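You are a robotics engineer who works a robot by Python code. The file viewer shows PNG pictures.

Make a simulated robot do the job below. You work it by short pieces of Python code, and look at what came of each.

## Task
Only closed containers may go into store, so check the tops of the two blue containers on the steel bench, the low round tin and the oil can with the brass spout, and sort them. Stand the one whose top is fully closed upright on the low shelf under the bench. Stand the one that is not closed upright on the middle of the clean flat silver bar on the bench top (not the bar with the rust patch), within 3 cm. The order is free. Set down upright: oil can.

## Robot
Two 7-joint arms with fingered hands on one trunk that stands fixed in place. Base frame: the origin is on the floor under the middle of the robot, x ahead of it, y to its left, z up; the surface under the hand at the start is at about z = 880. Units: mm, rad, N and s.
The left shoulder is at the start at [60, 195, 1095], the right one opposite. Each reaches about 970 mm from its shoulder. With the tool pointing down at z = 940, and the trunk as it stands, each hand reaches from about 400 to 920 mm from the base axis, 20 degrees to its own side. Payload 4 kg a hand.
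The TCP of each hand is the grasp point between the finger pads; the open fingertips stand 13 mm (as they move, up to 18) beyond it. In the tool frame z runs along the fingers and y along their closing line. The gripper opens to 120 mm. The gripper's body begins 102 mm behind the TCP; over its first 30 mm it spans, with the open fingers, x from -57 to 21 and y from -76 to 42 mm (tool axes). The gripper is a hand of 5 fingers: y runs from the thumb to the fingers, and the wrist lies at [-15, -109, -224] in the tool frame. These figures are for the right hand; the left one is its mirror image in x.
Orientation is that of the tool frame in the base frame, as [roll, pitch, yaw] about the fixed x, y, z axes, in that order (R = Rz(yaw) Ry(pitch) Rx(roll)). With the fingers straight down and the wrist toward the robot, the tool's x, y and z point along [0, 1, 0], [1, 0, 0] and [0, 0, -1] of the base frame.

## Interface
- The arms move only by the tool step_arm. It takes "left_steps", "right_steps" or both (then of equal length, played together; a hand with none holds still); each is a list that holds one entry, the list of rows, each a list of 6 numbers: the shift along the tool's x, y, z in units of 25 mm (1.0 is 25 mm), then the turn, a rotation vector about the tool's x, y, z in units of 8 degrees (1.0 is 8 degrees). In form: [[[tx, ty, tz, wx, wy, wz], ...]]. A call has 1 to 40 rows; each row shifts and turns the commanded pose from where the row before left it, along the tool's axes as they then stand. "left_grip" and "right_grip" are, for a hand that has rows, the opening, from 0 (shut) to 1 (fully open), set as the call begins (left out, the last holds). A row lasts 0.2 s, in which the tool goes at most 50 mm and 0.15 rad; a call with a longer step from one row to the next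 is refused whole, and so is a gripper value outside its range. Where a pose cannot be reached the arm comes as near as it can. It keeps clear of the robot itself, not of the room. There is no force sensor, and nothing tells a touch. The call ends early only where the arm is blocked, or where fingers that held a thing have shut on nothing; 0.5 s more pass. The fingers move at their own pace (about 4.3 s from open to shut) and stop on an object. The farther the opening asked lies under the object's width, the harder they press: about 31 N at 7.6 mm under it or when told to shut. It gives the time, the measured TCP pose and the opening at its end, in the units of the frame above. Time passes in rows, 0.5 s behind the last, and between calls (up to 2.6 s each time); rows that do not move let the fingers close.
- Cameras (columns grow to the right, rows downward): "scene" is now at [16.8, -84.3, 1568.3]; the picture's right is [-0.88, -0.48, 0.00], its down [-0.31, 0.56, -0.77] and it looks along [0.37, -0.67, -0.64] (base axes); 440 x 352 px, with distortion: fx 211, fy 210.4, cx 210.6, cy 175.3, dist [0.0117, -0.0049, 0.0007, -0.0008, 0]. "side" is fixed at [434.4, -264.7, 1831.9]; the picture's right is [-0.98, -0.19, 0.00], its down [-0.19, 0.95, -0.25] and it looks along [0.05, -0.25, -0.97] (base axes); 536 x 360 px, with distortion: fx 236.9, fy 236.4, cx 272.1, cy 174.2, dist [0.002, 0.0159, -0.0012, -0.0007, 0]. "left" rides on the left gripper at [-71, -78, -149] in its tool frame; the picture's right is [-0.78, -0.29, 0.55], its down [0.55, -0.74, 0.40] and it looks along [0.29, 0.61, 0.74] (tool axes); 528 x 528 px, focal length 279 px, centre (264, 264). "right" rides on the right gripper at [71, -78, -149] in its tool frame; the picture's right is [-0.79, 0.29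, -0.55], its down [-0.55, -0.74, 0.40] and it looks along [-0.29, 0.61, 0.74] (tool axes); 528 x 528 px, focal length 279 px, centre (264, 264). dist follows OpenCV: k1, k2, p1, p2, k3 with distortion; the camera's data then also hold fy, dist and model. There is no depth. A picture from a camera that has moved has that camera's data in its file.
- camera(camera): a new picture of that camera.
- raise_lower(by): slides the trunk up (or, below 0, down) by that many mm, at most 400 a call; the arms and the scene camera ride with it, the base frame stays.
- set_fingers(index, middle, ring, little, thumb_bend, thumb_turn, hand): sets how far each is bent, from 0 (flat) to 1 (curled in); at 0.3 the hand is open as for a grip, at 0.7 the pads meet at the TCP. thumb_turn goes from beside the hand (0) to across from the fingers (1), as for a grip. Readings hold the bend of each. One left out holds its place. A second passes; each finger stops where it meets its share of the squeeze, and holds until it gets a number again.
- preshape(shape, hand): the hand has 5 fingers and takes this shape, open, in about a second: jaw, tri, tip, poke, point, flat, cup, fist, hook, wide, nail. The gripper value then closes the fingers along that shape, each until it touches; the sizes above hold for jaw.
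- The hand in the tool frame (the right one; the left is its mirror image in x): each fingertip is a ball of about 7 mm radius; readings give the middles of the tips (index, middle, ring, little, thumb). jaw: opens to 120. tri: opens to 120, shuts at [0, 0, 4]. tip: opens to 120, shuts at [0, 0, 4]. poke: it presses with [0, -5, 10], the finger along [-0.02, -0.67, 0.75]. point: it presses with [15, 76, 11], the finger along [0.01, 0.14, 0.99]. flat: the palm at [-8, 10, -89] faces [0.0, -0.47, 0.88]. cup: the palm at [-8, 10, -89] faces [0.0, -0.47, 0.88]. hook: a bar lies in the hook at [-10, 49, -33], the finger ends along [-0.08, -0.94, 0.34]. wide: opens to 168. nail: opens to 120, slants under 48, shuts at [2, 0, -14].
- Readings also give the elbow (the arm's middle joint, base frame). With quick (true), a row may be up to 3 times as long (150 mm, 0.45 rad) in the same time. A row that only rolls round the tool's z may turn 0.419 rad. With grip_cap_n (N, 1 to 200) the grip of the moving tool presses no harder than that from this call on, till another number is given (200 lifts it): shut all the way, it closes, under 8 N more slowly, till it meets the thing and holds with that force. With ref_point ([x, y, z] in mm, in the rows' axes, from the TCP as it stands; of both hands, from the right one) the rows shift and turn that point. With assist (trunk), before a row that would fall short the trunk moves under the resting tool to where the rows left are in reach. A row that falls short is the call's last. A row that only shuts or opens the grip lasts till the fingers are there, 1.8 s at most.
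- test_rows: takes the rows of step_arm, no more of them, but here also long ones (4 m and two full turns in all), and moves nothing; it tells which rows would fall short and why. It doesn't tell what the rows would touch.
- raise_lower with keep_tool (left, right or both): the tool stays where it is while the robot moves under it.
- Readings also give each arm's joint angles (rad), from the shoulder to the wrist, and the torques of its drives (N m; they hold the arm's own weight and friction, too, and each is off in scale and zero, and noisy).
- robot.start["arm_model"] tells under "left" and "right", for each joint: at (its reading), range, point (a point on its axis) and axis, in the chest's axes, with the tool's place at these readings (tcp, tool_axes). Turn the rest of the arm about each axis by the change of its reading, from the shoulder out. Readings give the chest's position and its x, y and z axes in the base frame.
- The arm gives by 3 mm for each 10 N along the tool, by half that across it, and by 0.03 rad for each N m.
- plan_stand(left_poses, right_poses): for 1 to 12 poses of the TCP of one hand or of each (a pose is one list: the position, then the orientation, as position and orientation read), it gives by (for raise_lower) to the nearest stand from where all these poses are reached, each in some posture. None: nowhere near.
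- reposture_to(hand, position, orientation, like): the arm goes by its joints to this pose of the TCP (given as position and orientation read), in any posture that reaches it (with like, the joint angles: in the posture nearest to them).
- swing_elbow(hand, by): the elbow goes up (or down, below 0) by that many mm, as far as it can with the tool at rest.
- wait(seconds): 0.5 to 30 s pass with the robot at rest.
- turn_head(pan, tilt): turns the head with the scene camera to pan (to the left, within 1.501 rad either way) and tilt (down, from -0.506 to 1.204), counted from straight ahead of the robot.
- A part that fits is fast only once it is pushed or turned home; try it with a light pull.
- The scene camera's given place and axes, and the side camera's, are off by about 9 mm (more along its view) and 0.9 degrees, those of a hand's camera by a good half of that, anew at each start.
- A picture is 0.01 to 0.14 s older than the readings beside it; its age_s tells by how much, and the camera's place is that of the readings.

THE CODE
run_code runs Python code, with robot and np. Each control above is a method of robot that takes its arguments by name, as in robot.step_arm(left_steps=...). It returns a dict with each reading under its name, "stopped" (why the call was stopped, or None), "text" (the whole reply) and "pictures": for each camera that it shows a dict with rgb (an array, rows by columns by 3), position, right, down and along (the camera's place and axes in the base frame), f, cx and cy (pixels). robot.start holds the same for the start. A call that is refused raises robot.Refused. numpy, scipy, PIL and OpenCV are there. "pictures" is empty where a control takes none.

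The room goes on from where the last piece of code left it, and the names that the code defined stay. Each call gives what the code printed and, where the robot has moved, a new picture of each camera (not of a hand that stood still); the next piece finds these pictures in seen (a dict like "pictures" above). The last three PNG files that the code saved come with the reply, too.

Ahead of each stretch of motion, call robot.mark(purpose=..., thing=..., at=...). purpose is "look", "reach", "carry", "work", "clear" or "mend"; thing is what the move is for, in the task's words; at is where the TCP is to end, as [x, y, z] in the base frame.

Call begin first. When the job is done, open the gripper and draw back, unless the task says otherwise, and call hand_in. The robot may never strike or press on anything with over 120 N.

Request:
begin()

```text
The code runs in /workdir/runs/start0.
time: 0.0
left_position: [485.0, -59.5, 1189.6]
left_orientation: [-3.141, -0.001, 1.57]
left_opening: 119.6
left_shape: jaw
left_bend: [0.3, 0.3, 0.3, 0.3, 0.3, 0.97]
left_fingertips: [[-6.0, 67.1, 5.8], [10.6, 66.9, 4.9], [27.8, 68.1, 0.1], [42.8, 69.0, -18.7], [0.5, -67.2, 2.0]]
left_joint angles: [-0.593, 0.251, 0.141, 1.628, 2.342, -1.077, -2.206]
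left_joint torques: [-3.58, -13.46, 2.54, -6.92, 0.26, 0.42, 0.06]
left_elbow: [159.0, 239.0, 1431.7]
right_position: [294.1, -436.1, 1092.8]
right_orientation: [3.141, -0.002, 1.57]
right_opening: 119.8
right_shape: jaw
right_bend: [0.3, 0.3, 0.3, 0.3, 0.3, 0.97]
right_fingertips: [[6.4, 66.8, 4.5], [-11.2, 67.1, 5.6], [-28.2, 67.8, -0.3], [-42.7, 68.9, -18.2], [-0.5, -67.1, 2.0]]
right_joint angles: [0.525, -0.581, -0.045, 2.286, 0.106, 0.723, -0.744]
right_joint torques: [-0.47, -3.51, 6.0, -7.93, -0.38, -0.98, 0.06]
right_elbow: [-82.5, -228.3, 1419.4]
trunk travel left (down, up): [-517.0, 73.0]
chest position: [1.2, -2.5, 1093.9]
chest axes: [[1.0, 0.0, -0.0006], [0.0, 1.0, 0.0007], [0.0006, -0.0007, 1.0]]
head pan, tilt: [-1.066, 0.695]
at 0 s; pictures: scene, right, left, side
```

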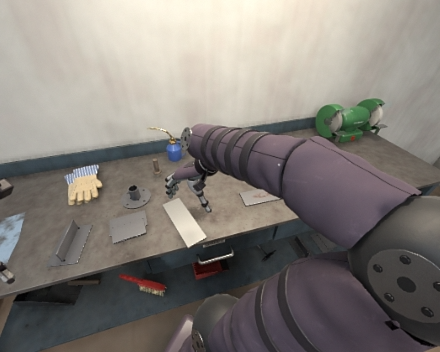

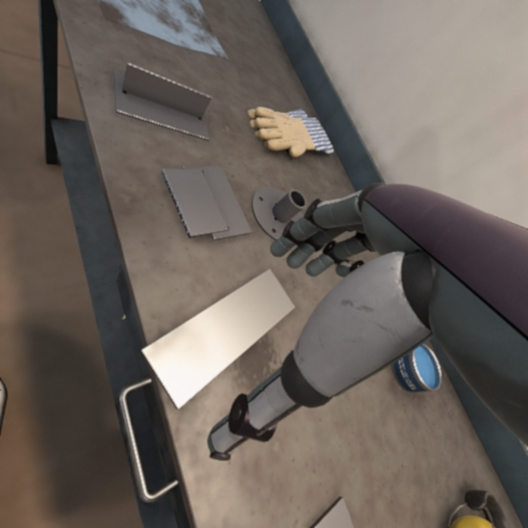

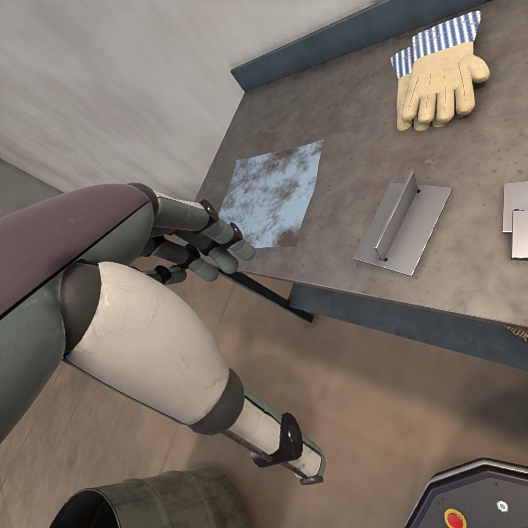

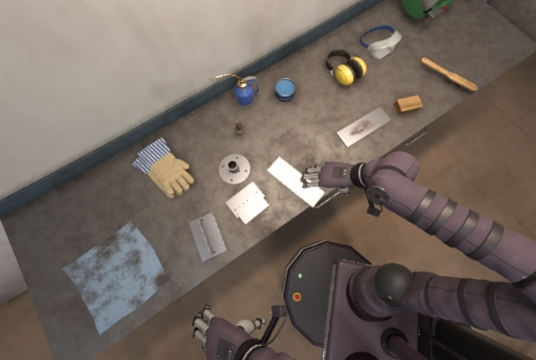

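```python
import numpy as np, cv2
from PIL import Image
np.set_printoptions(precision=3, suppress=True, linewidth=150)
S=robot.start
print(S.keys())
for k,p in S['pictures'].items():
    print(k,{a:b for a,b in p.items() if a!='rgb'})
print(S['arm_model'])
def crop(p,x0,y0,x1,y1,s,name):
    im=Image.fromarray(p['rgb']).crop((x0,y0,x1,y1)).resize((int((x1-x0)*s),int((y1-y0)*s)),Image.BICUBIC); im.save(name)
P=S['pictures']
crop(P['side'],195,50,325,150,8,'a.png')
crop(P['right'],370,320,470,420,8,'b.png')
crop(P['scene'],0,100,330,352,4,'c.png')
```

```text
dict_keys(['stopped', 'text', 'time', 'left_position', 'left_orientation', 'left_opening', 'left_shape', 'left_bend', 'left_fingertips', 'left_joint angles', 'left_joint torques', 'left_elbow', 'right_position', 'right_orientation', 'right_opening', 'right_shape', 'right_bend', 'right_fingertips', 'right_joint angles', 'right_joint torques', 'right_elbow', 'trunk travel left (down, up)', 'chest position', 'chest axes', 'head pan, tilt', 'pictures', 'arm_model'])
scene {'position': array([  16.8,  -84.3, 1568.3]), 'right': array([-0.876, -0.483,  0.   ]), 'down': array([-0.31 ,  0.562, -0.767]), 'along': array([ 0.37 , -0.672, -0.641]), 'f': 211.0, 'cx': 210.6, 'cy': 175.3, 'fy': 210.4, 'dist': array([ 0.012, -0.005,  0.001, -0.001,  0.   ]), 'model': 'radial', 'age_s': 0.093}
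right {'position': array([ 215.9, -364.7, 1240.4]), 'right': array([ 0.291, -0.785,  0.547]), 'down': array([-0.735, -0.549, -0.398]), 'along': array([ 0.613, -0.286, -0.737]), 'f': 279.3, 'cx': 264.0, 'cy': 264.0, 'age_s': 0.113}
left {'position': array([ 408. , -129.7, 1340.7]), 'right': array([-0.292, -0.783, -0.549]), 'down': array([-0.734,  0.551, -0.396]), 'along': array([ 0.613,  0.287, -0.736]), 'f': 279.3, 'cx': 264.0, 'cy': 264.0, 'age_s': 0.106}
side {'position': array([ 434.4, -264.7, 1831.9]), 'right': array([-0.981, -0.192,  0.   ]), 'down': array([-0.186,  0.95 , -0.251]), 'along': array([ 0.048, -0.247, -0.968]), 'f': 236.9, 'cx': 272.1, 'cy': 174.2, 'fy': 236.4, 'dist': array([ 0.002,  0.016, -0.001, -0.001,  0.   ]), 'model': 'radial', 'age_s': 0.091}
{'left': {'at': [-0.59306, 0.25203, 0.1419, 1.62857, 2.34206, -1.07757, -2.20679], 'range': [[-2.25147, 2.25147], [-1.46608, 2.05949], [-2.56563, 2.56563], [0.03491, 2.56563], [-2.86234, 2.86234], [-2.00713, 2.00713], [-3.00197, 3.00197]], 'point': [[59.4, 138.3, -155.9], [59.3, 195.4, 0.2], [81.1, 216.8, 101.4], [158.9, 240.3, 337.2], [247.8, 166.1, 366.2], [375.2, -42.9, 319.8], [417.4, -42.9, 263.9]], 'axis': [[-0.0006, 0.3436, 0.9391], [0.5591, 0.7787, -0.2846], [-0.2062, -0.2018, -0.9575], [0.667, 0.6869, -0.2885], [-0.7028, 0.7086, 0.0624], [-0.6422, -0.5943, -0.4841], [-0.6023, 0.0006, 0.7983]], 'slides': [False, False, False, False, False, False, False], 'tcp': [483.9, -58.0, 96.2], 'tool_axes': [[0.0, 1.0, -0.0007], [1.0, 0.0, 0.0006], [0.0006, -0.0007, -1.0]]}, 'right': {'at': [0.52482, -0.58119, -0.0452, 2.2869, 0.10734, 0.72169, -0.74438], 'range': [[-2.25147, 2.25147], [-1.46608, 2.05949], [-2.56563, 2.56563], [0.03491, 2.56563], [-2.86234, 2.86234], [-2.00713, 2.00713], [-3.00197, 3.00197]],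 'point': [[59.4, -137.0, -155.7], [59.3, -193.8, 0.5], [9.1, -196.7, 93.4], [-81.9, -226.8, 323.7], [17.0, -293.5, 323.0], [184.0, -449.0, 222.9], [226.1, -449.0, 167.0]], 'axis': [[0.0006, 0.3422, -0.9396], [0.5009, 0.8132, 0.2965], [-0.4757, -0.0276, 0.8792], [0.5331, 0.786, 0.313], [0.8401, -0.4478, -0.3062], [0.5408, 0.7359, 0.4075], [0.6023, -0.0005, -0.7983]], 'slides': [False, False, False, False, False, False, False], 'tcp': [292.7, -434.1, -0.7], 'tool_axes': [[-0.0001, 1.0, -0.0007], [1.0, 0.0001, 0.0006], [0.0006, -0.0007, -1.0]]}}
at 0 s; pictures: a.png, b.png, c.png
```

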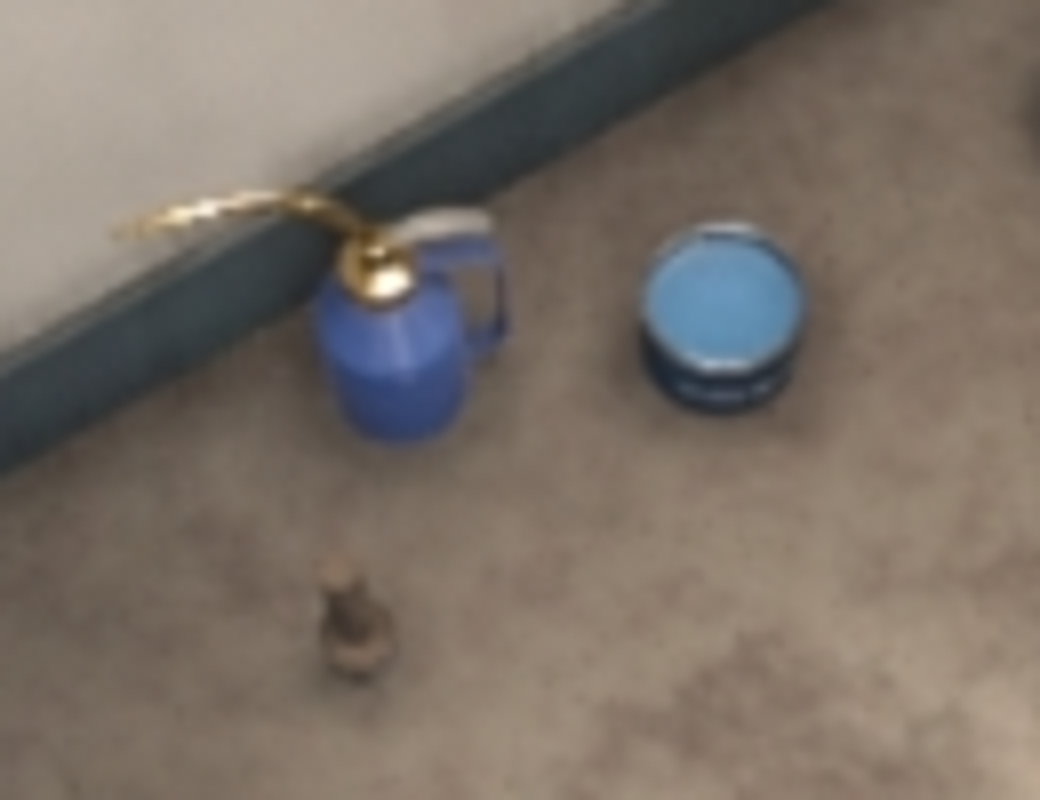

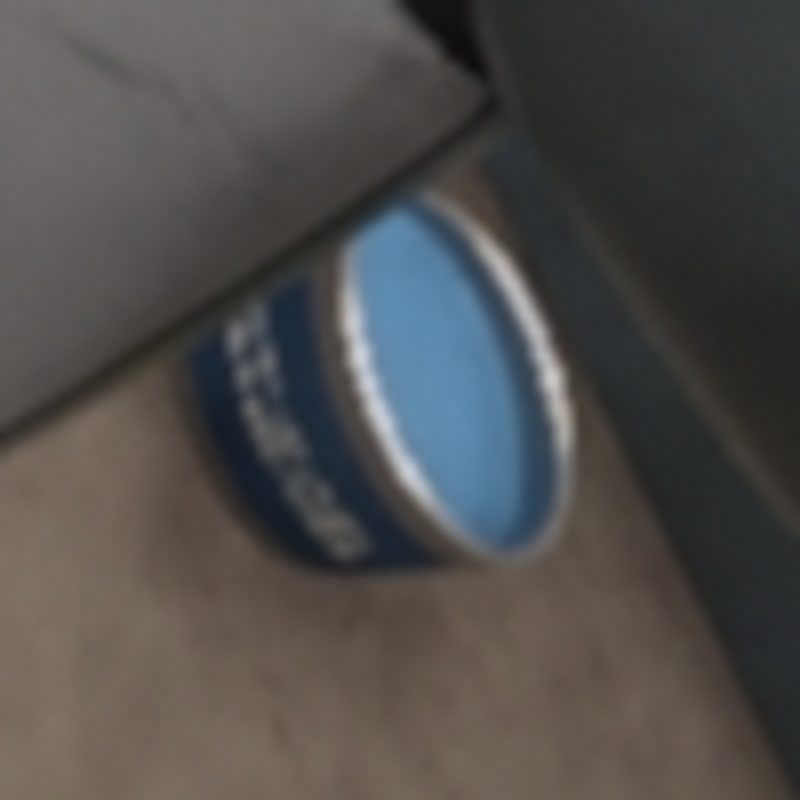

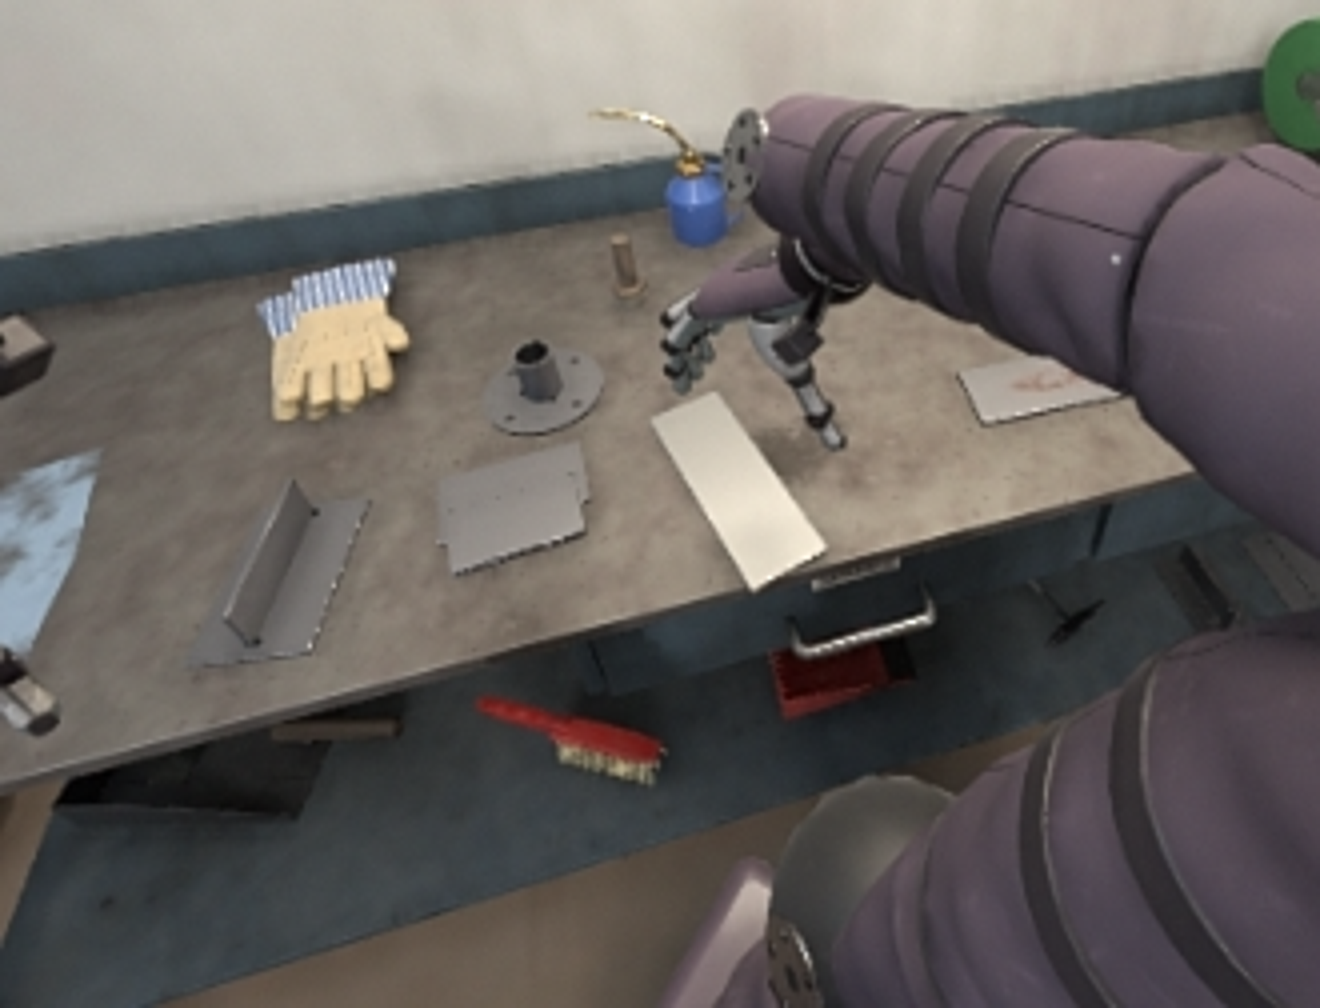

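```python
def avgcam(c,n=6):
    ps=[robot.camera(camera=c)['pictures'][c] for i in range(n)]
    p=dict(ps[0]); p['rgb']=np.mean([q['rgb'].astype(float) for q in ps],0).round().astype(np.uint8); return p
r=robot.camera(camera='side'); print(r['text'])
P0={c:avgcam(c,4) for c in ['scene','side','left','right']}
from PIL import ImageDraw
def crop(p,x0,y0,x1,y1,s,name,grid=10,gamma=1,pts=None,lines=None):
    a=p['rgb']
    if gamma!=1: a=(255*(a/255.)**gamma).astype(np.uint8)
    im=Image.fromarray(a).crop((x0,y0,x1,y1)).resize((int((x1-x0)*s),int((y1-y0)*s)),Image.BICUBIC)
    d=ImageDraw.Draw(im)
    if pts is not None:
        for u,v in pts:
            X=(u+.5-x0)*s;Y=(v+.5-y0)*s; d.ellipse((X-2,Y-2,X+2,Y+2),fill=(0,255,0))
    if lines is not None:
        for L in lines:
            d.line([((u+.5-x0)*s,(v+.5-y0)*s) for u,v in L],fill=(0,255,0),width=1)
    im.save(name)
crop(P0['side'],0,0,536,360,3,'a.png')
crop(P0['right'],0,0,528,528,3,'b.png',gamma=.7)
crop(P0['left'],0,0,528,528,3,'c.png',gamma=.7)
```

```text
taken
at 0 s; pictures: a.png, b.png, c.png
```

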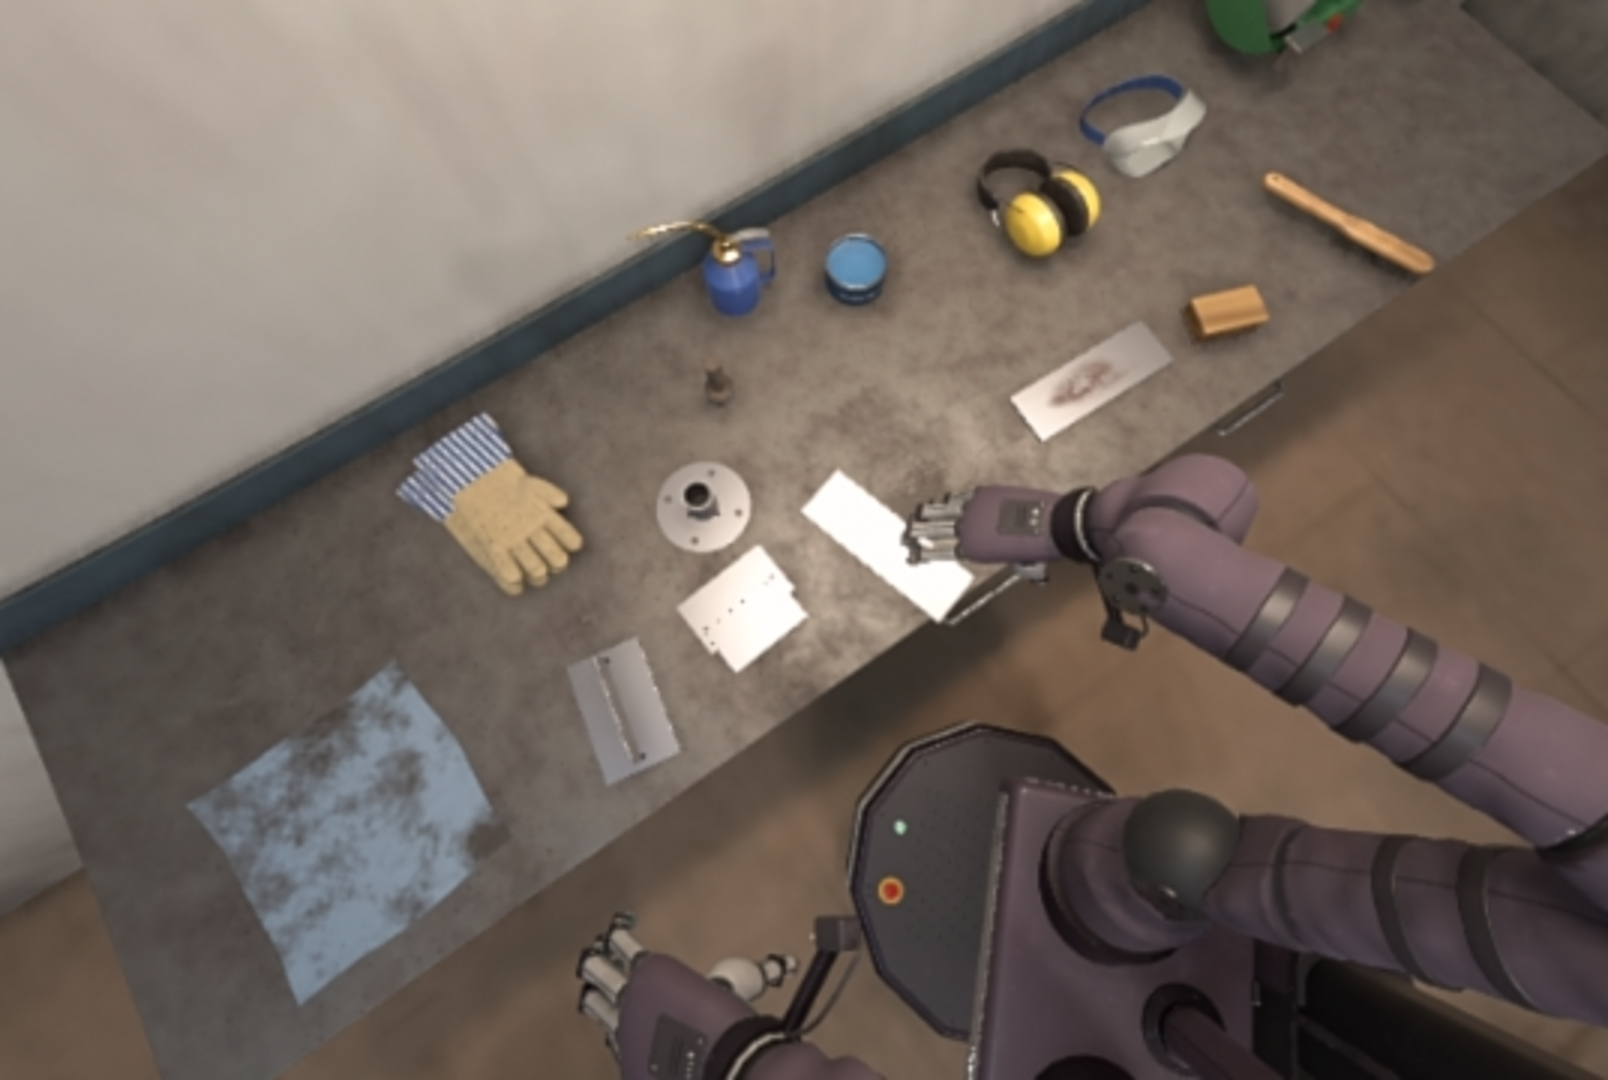

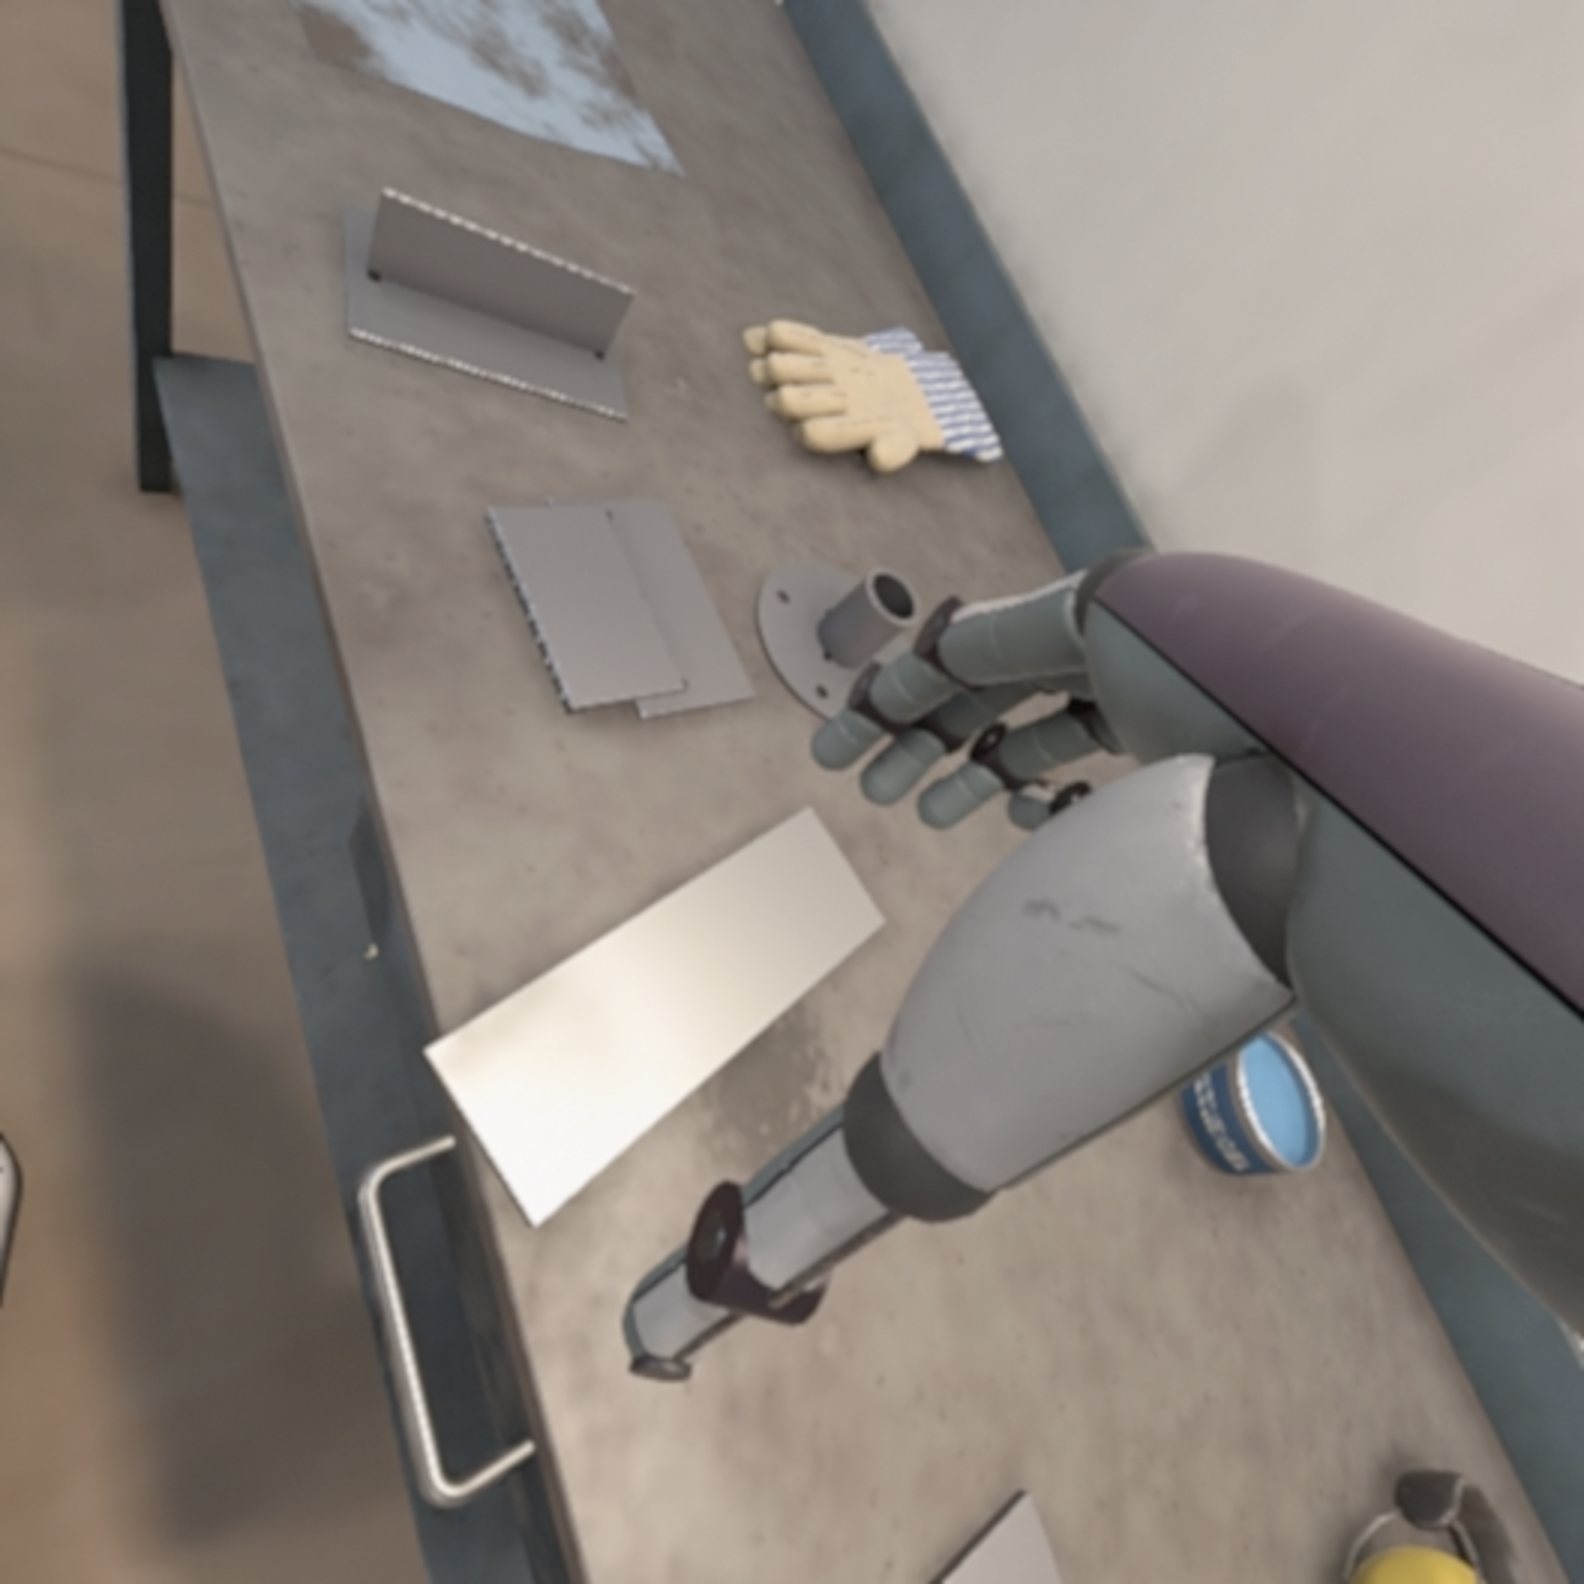

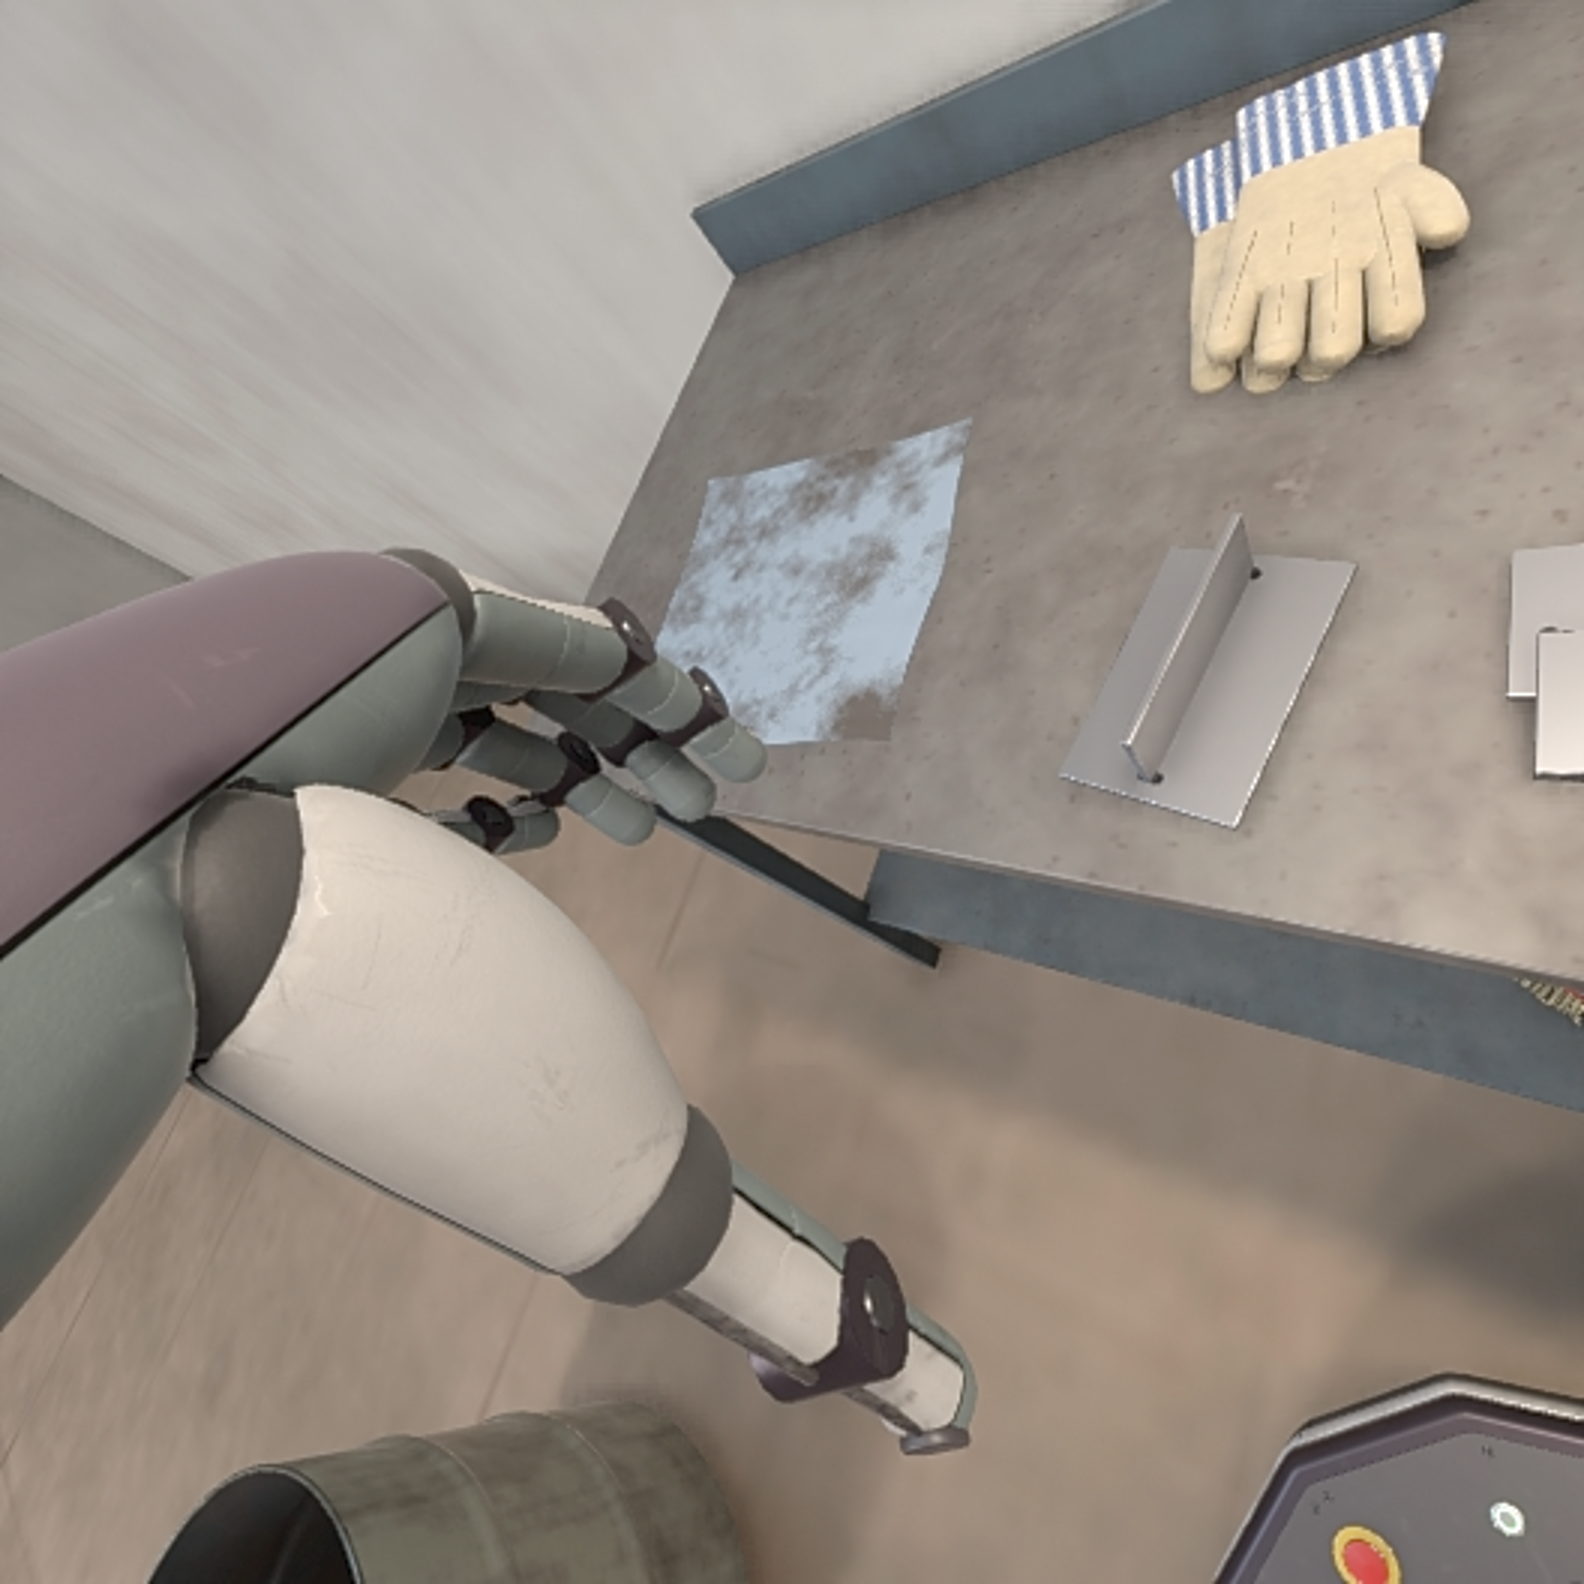

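```python
crop(P0['scene'],0,110,300,352,5,'a.png',gamma=.6)
crop(P0['scene'],130,110,210,190,14,'b.png',gamma=.8)
crop(P0['side'],170,130,360,270,8,'c.png',gamma=1)
```

```text
at 0 s; pictures: a.png, b.png, c.png
```

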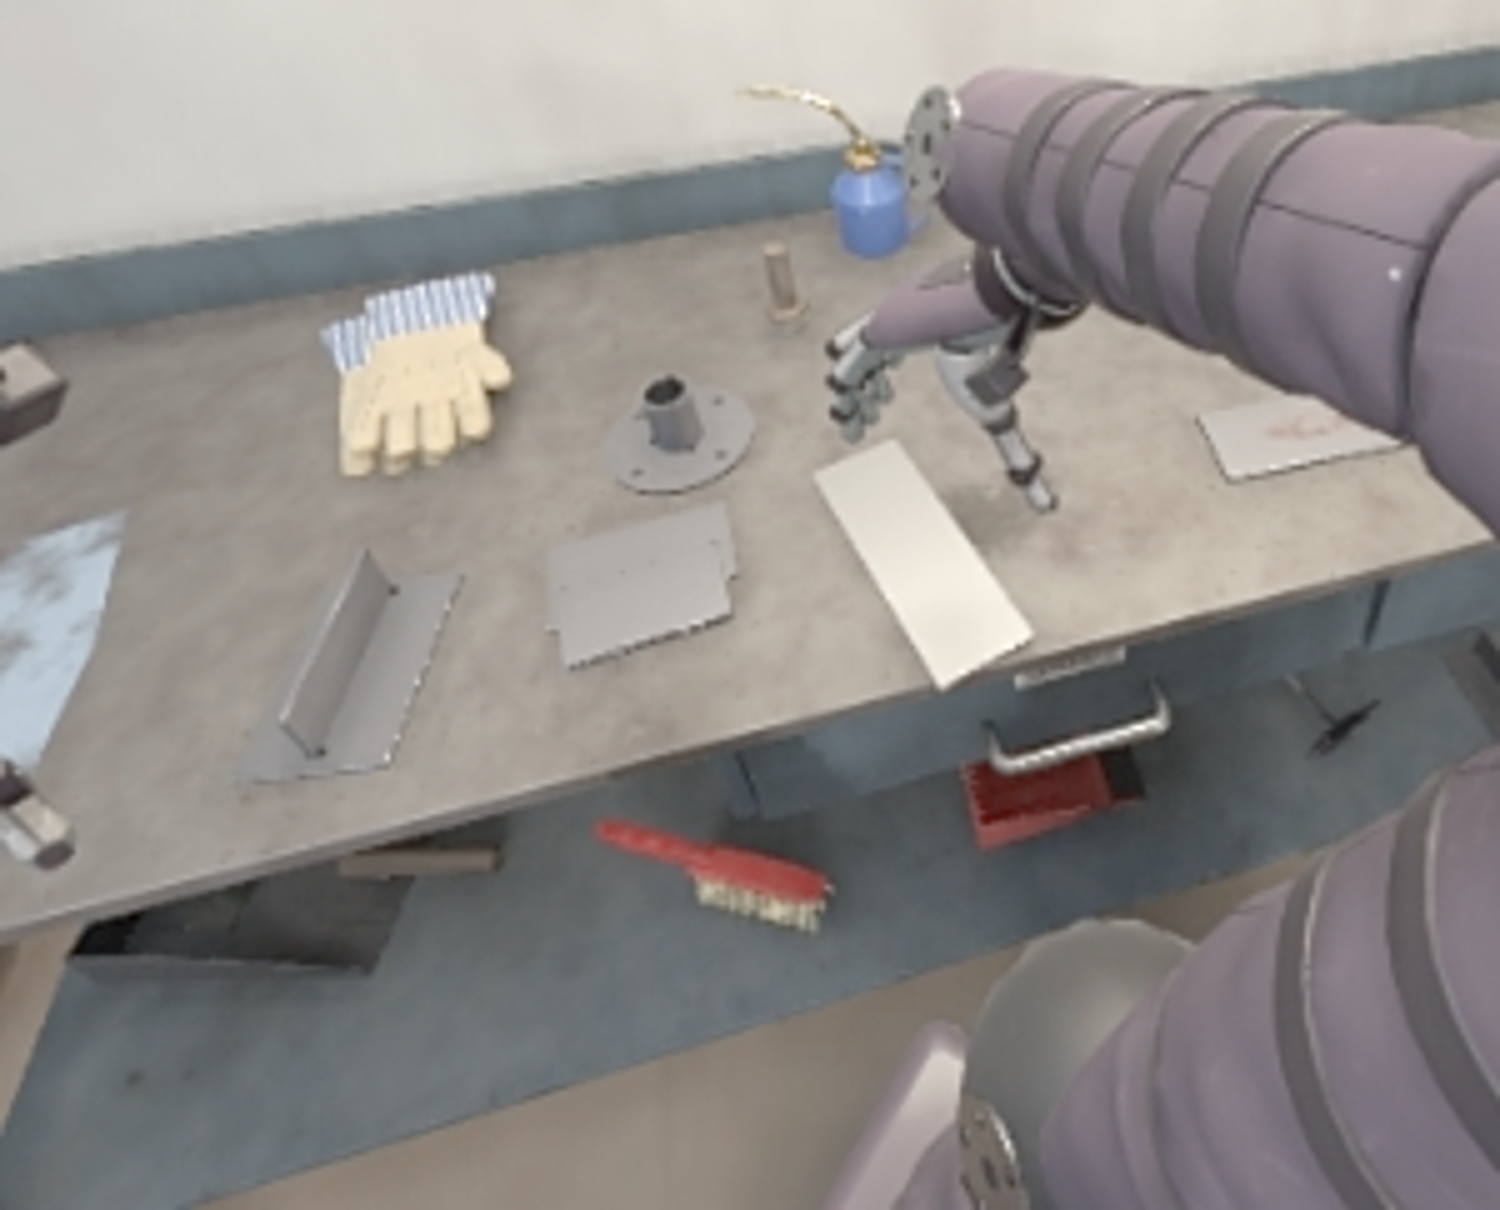

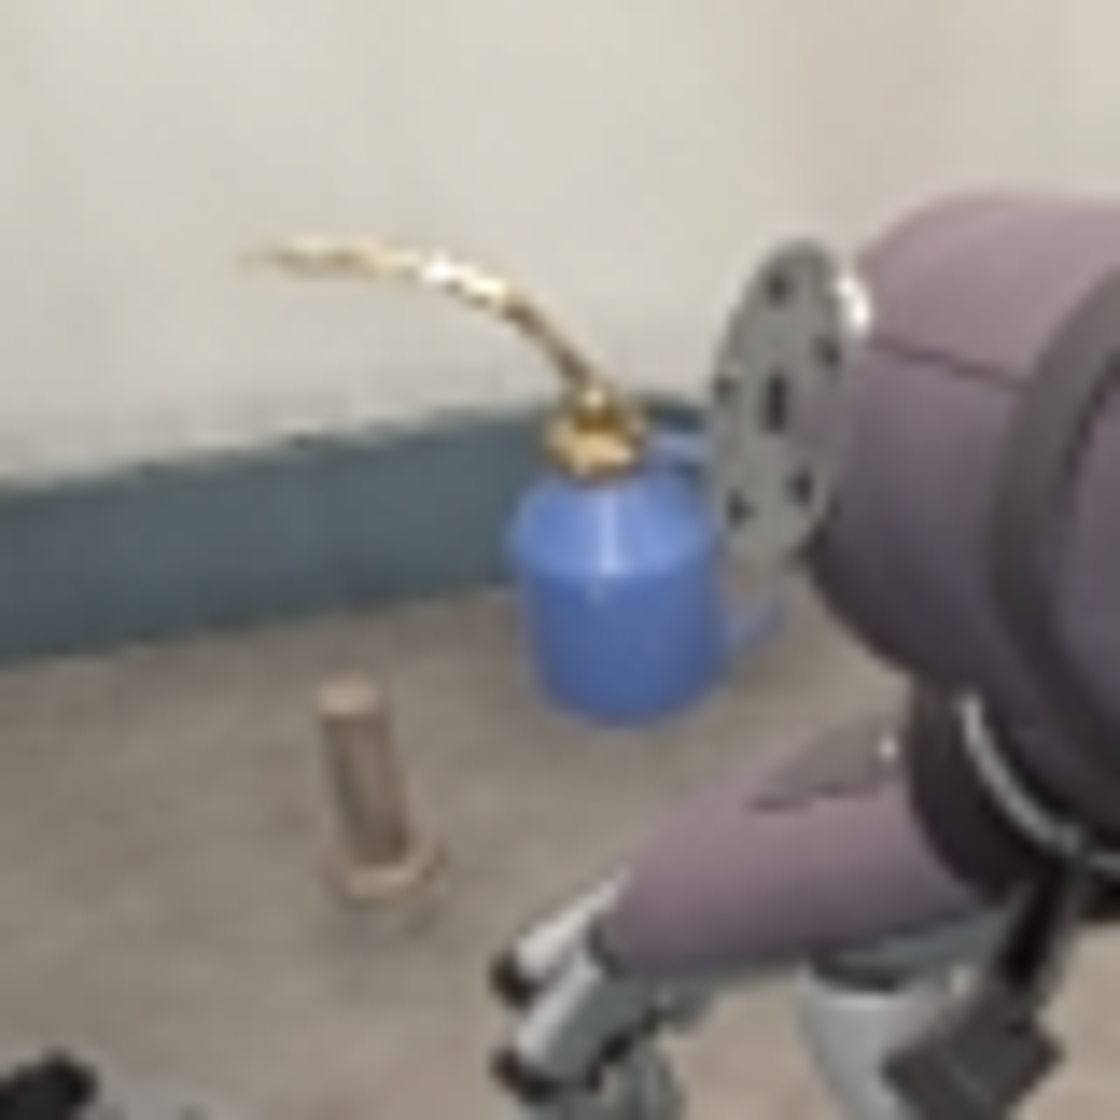

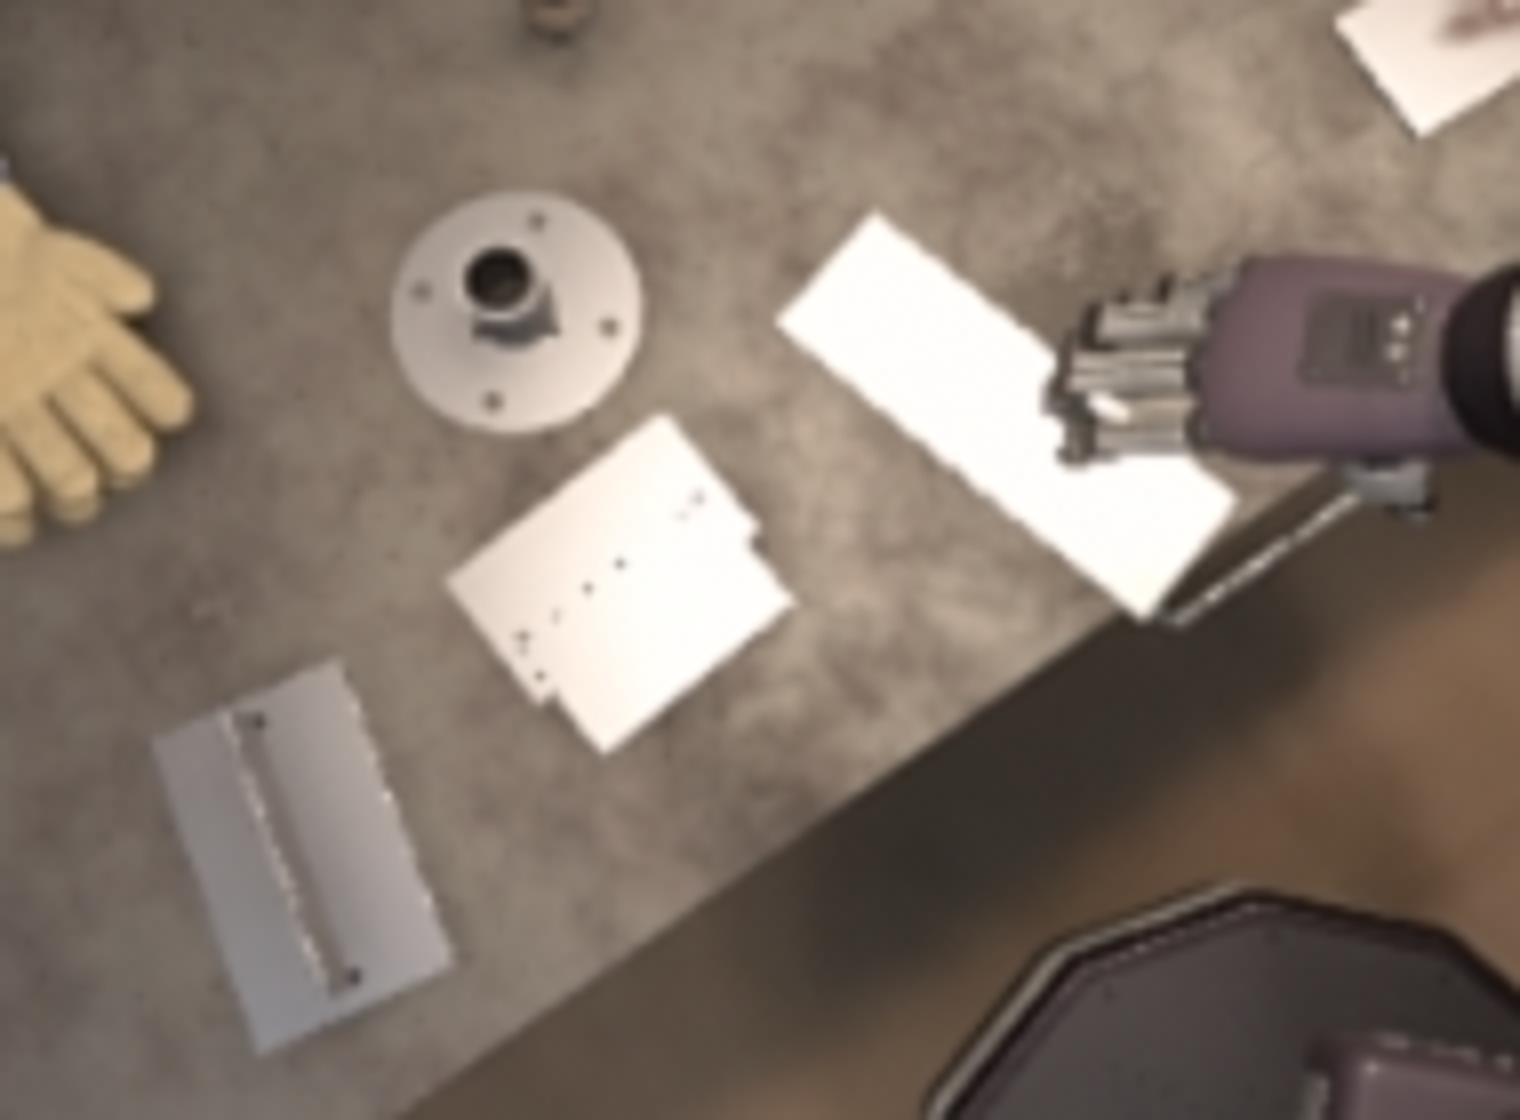

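```python
from scipy.spatial.transform import Rotation as Ro
from scipy.optimize import least_squares
CORR={c:np.zeros(6) for c in ['scene','side','left','right']}
def campose(p,c,corr=None):
    k=(corr or CORR)[c]
    R=np.array([p['right'],p['down'],p['along']]).T
    U,_,Vt=np.linalg.svd(R);R=U@Vt
    return np.array(p['position'])+R@k[:3], R@Ro.from_rotvec(k[3:]).as_matrix()
def Kd(p):
    return np.array([[p['f'],0,p['cx']],[0,p.get('fy',p['f']),p['cy']],[0,0,1.]]), np.array(p.get('dist',np.zeros(5)),float)
def proj(p,c,X,corr=None):
    o,R=campose(p,c,corr); Y=(np.atleast_2d(X)-o)@R
    K,d=Kd(p); x=Y[:,0]/Y[:,2]; y=Y[:,1]/Y[:,2]; r2=x*x+y*y
    g=1+d[0]*r2+d[1]*r2**2+d[4]*r2**3
    xd=x*g+2*d[2]*x*y+d[3]*(r2+2*x*x); yd=y*g+d[2]*(r2+2*y*y)+2*d[3]*x*y
    return np.c_[K[0,0]*xd+K[0,2],K[1,1]*yd+K[1,2]]
def ray(p,c,uv):
    o,R=campose(p,c);K,d=Kd(p)
    n=cv2.undistortPoints(np.array([[uv]],float),K,d)[0,0]
    v=R@np.r_[n,1]; return o,v/np.linalg.norm(v)
def onz(p,c,uv,z):
    o,v=ray(p,c,uv); return o+v*(z-o[2])/v[2]
def tri(obs):
    A=np.zeros((3,3));b=np.zeros(3)
    for p,c,uv in obs:
        o,v=ray(p,c,uv);M=np.eye(3)-np.outer(v,v);A+=M;b+=M@o
    return np.linalg.solve(A,b)
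sd=lambda x,y:(P0['side'],'side',(170+x/8,130+y/8))
s3=lambda x,y:(P0['side'],'side',(x/3,y/3))
sc=lambda x,y:(P0['scene'],'scene',(x/5,110+y/5))
rt=lambda x,y:(P0['right'],'right',(x/3,y/3))
lf=lambda x,y:(P0['left'],'left',(x/3,y/3))
LM={'B1':[sd(1143,622),sc(941,688),rt(424,1051)],'B2':[sd(1238,497),sc(1034,635),rt(536,1226)],
'B3':[sd(877,210),sc(894,438),rt(885,920)],'B4':[sd(777,320),sc(814,476),rt(808,808)],
'W1':[sd(351,976),sc(320,751),rt(374,275),lf(1157,777)],'W2':[sd(258,720),sc(394,590),rt(600,354),lf(1256,573)],
'T1':[sd(455,964),sc(388,765),rt(351,333),lf(1237,825)],'T2':[sd(337,658),sc(462,574),rt(626,414),lf(1355,564)],
'T3':[sd(260,1055),sc(235,782),rt(345,212),lf(1061,775)],
'TF':[sc(367,550),rt(633,291),lf(1239,515)],'TN':[sc(281,720),rt(386,190),lf(1126,744)],
'C1':[s3(394,660),sc(127,511),rt(685,177),lf(972,418)],'C2':[s3(187,805),lf(709,480)],
'R1':[sd(1335,22),sc(1199,415),rt(1026,1493)],'R2':[sd(1421,137),sc(1229,478)],
'H1':[sd(492,401),sc(637,472),rt(783,597)],'H2':[sd(609,327),sc(720,454),rt(822,692)],
'PT':[sd(497,279),sc(664,391),rt(892,596)],
'PL1':[sd(604,755),sc(567,666),rt(489,508),lf(1537,773)],'PL2':[sd(796,603),sc(732,615),rt(570,707)],
'SH':[rt(153,358),lf(868,918)],'FOOT':[rt(140,491),lf(936,968)],
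'GL':[s3(900,827),lf(1507,1518)],'RB':[s3(890,891),lf(1366,1560)],'BK':[s3(2,655),lf(736,275)]}
def Rt(o): return Ro.from_euler('xyz',o).as_matrix()
def tips(r,h): return np.array(r[h+'_position'])+np.array(r[h+'_fingertips'])@Rt(r[h+'_orientation']).T
tr=tips(S,'right'); tl=tips(S,'left')
KN=[(rt(835,745),tr[0]),(rt(886,779),tr[1]),(rt(942,804),tr[2]),(lf(741,757),tl[0]),(lf(690,796),tl[1]),(lf(631,820),tl[2])]
for (p,c,uv),X in KN: print(c,np.array(uv),proj(p,c,X))
cams=['scene','side','left','right']
def bundle():
    names=list(LM)
    x0=np.r_[np.concatenate([CORR[c] for c in cams]),np.concatenate([tri(LM[n]) for n in names])]
    def res(x):
        corr={c:x[6*i:6*i+6] for i,c in enumerate(cams)}; X=dict(zip(names,x[24:].reshape(-1,3))); r=[]
        for c in cams:
            k=1 if c in('scene','side') else .55
            r+=list(corr[c][:3]/(k*np.array([5,5,8])))+list(corr[c][3:]/(k*0.01))
        for n in names:
            for p,c,uv in LM[n]: r+=list((proj(p,c,X[n],corr)[0]-uv)/.5)
        for (p,c,uv),Y in KN: r+=list((proj(p,c,Y,corr)[0]-uv)/1.5)
        r.append(X['FOOT'][2]/3)
        zb=np.mean([X[b][2] for b in['B1','B2','B3','B4']])
        r+=[(X[b][2]-zb)/.5 for b in['B1','B2','B3','B4']]
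        r+=[(X[b][2]-zb)/2 for b in['T1','T2','T3','R1','R2']]
        return np.array(r)
    s=least_squares(res,x0,loss='soft_l1',x_scale='jac')
    for i,c in enumerate(cams): CORR[c]=s.x[6*i:6*i+6]
    X=dict(zip(names,s.x[24:].reshape(-1,3)))
    print(CORR)
    for n in names: print(n,X[n].round(1),[np.linalg.norm(proj(p,c,X[n])[0]-uv).round(1) for p,c,uv in LM[n]])
    return X
X=bundle()
```

```text
right [278.333 248.333] [[276.857 250.984]]
right [295.333 259.667] [[292.961 263.603]]
right [314. 268.] [[313.513 271.629]]
left [247.    252.333] [[256.232 253.623]]
left [230.    265.333] [[239.763 264.821]]
left [210.333 273.333] [[219.852 272.978]]
{'scene': array([-3.007, -0.916,  1.968, -0.005, -0.009,  0.008]), 'side': array([-0.278,  2.62 , -1.003,  0.001, -0.001, -0.001]), 'left': array([ 7.029, -0.65 ,  8.612, -0.004, -0.003,  0.004]), 'right': array([-1.674,  2.312, -2.817, -0.002,  0.002, -0.   ])}
B1 [ 295.7 -400.7  883.1] [np.float64(0.2), np.float64(0.1), np.float64(0.1)]
B2 [ 258.  -471.2  883.1] [np.float64(0.2), np.float64(0.4), np.float64(0.1)]
B3 [ 469.9 -586.9  883.1] [np.float64(0.8), np.float64(0.1), np.float64(0.2)]
B4 [ 506.1 -517.1  883.1] [np.float64(0.3), np.float64(0.3), np.float64(0.1)]
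W1 [ 639.1 -159.4  886.3] [np.float64(0.3), np.float64(0.3), np.float64(0.2), np.float64(0.2)]
W2 [ 714.3 -267.6  886.9] [np.float64(0.2), np.float64(0.0), np.float64(0.1), np.float64(0.1)]
T1 [ 593.7 -175.8  883.3] [np.float64(0.3), np.float64(0.3), np.float64(0.1), np.float64(0.3)]
T2 [ 685.  -303.4  884.8] [np.float64(0.3), np.float64(0.4), np.float64(0.5), np.float64(0.2)]
T3 [ 676.1 -118.7  879.2] [np.float64(0.7), np.float64(0.2), np.float64(0.5), np.float64(0.5)]
TF [ 718.  -268.2  934.4] [np.float64(0.4), np.float64(0.0), np.float64(0.1)]
TN [ 640.5 -155.1  932.9] [np.float64(0.0), np.float64(0.4), np.float64(0.4)]
C1 [ 990.2 -214.1  881.2] [np.float64(0.1), np.float64(0.2), np.float64(0.1), np.float64(0.1)]
C2 [1172.1    1.7  884.3] [np.float64(0.4), np.float64(0.3)]
R1 [ 242.3 -741.9  882.9] [np.float64(0.2), np.float64(0.2), np.float64(0.0)]
R2 [ 189.5 -684.3  883. ] [np.float64(0.1), np.float64(0.1)]
H1 [ 641.9 -447.7  882.7] [np.float64(0.1), np.float64(0.3), np.float64(0.1)]
H2 [ 591.7 -497.9  883.1] [np.float64(0.1), np.float64(0.5), np.float64(0.1)]
PT [ 642.  -497.2  937.2] [np.float64(0.0), np.float64(0.4), np.float64(0.1)]
PL1 [ 545.  -283.9  887.8] [np.float64(0.0), np.float64(0.6), np.float64(0.3), np.float64(0.1)]
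PL2 [ 467.6 -374.4  887.9] [np.float64(0.2), np.float64(0.1), np.float64(0.1)]
SH [1016.2  255.2  251.9] [np.float64(0.0), np.float64(0.1)]
FOOT [1002.8  266.8    0.2] [np.float64(0.1), np.float64(0.1)]
GL [218.1 -59.4 250.3] [np.float64(0.1), np.float64(0.0)]
RB [224.1  54.6 286.8] [np.float64(0.2), np.float64(0.1)]
BK [1470.1 -129.8  883.8] [np.float64(0.2), np.float64(0.2)]
at 0 s; pictures: none, as the robot has not moved
```

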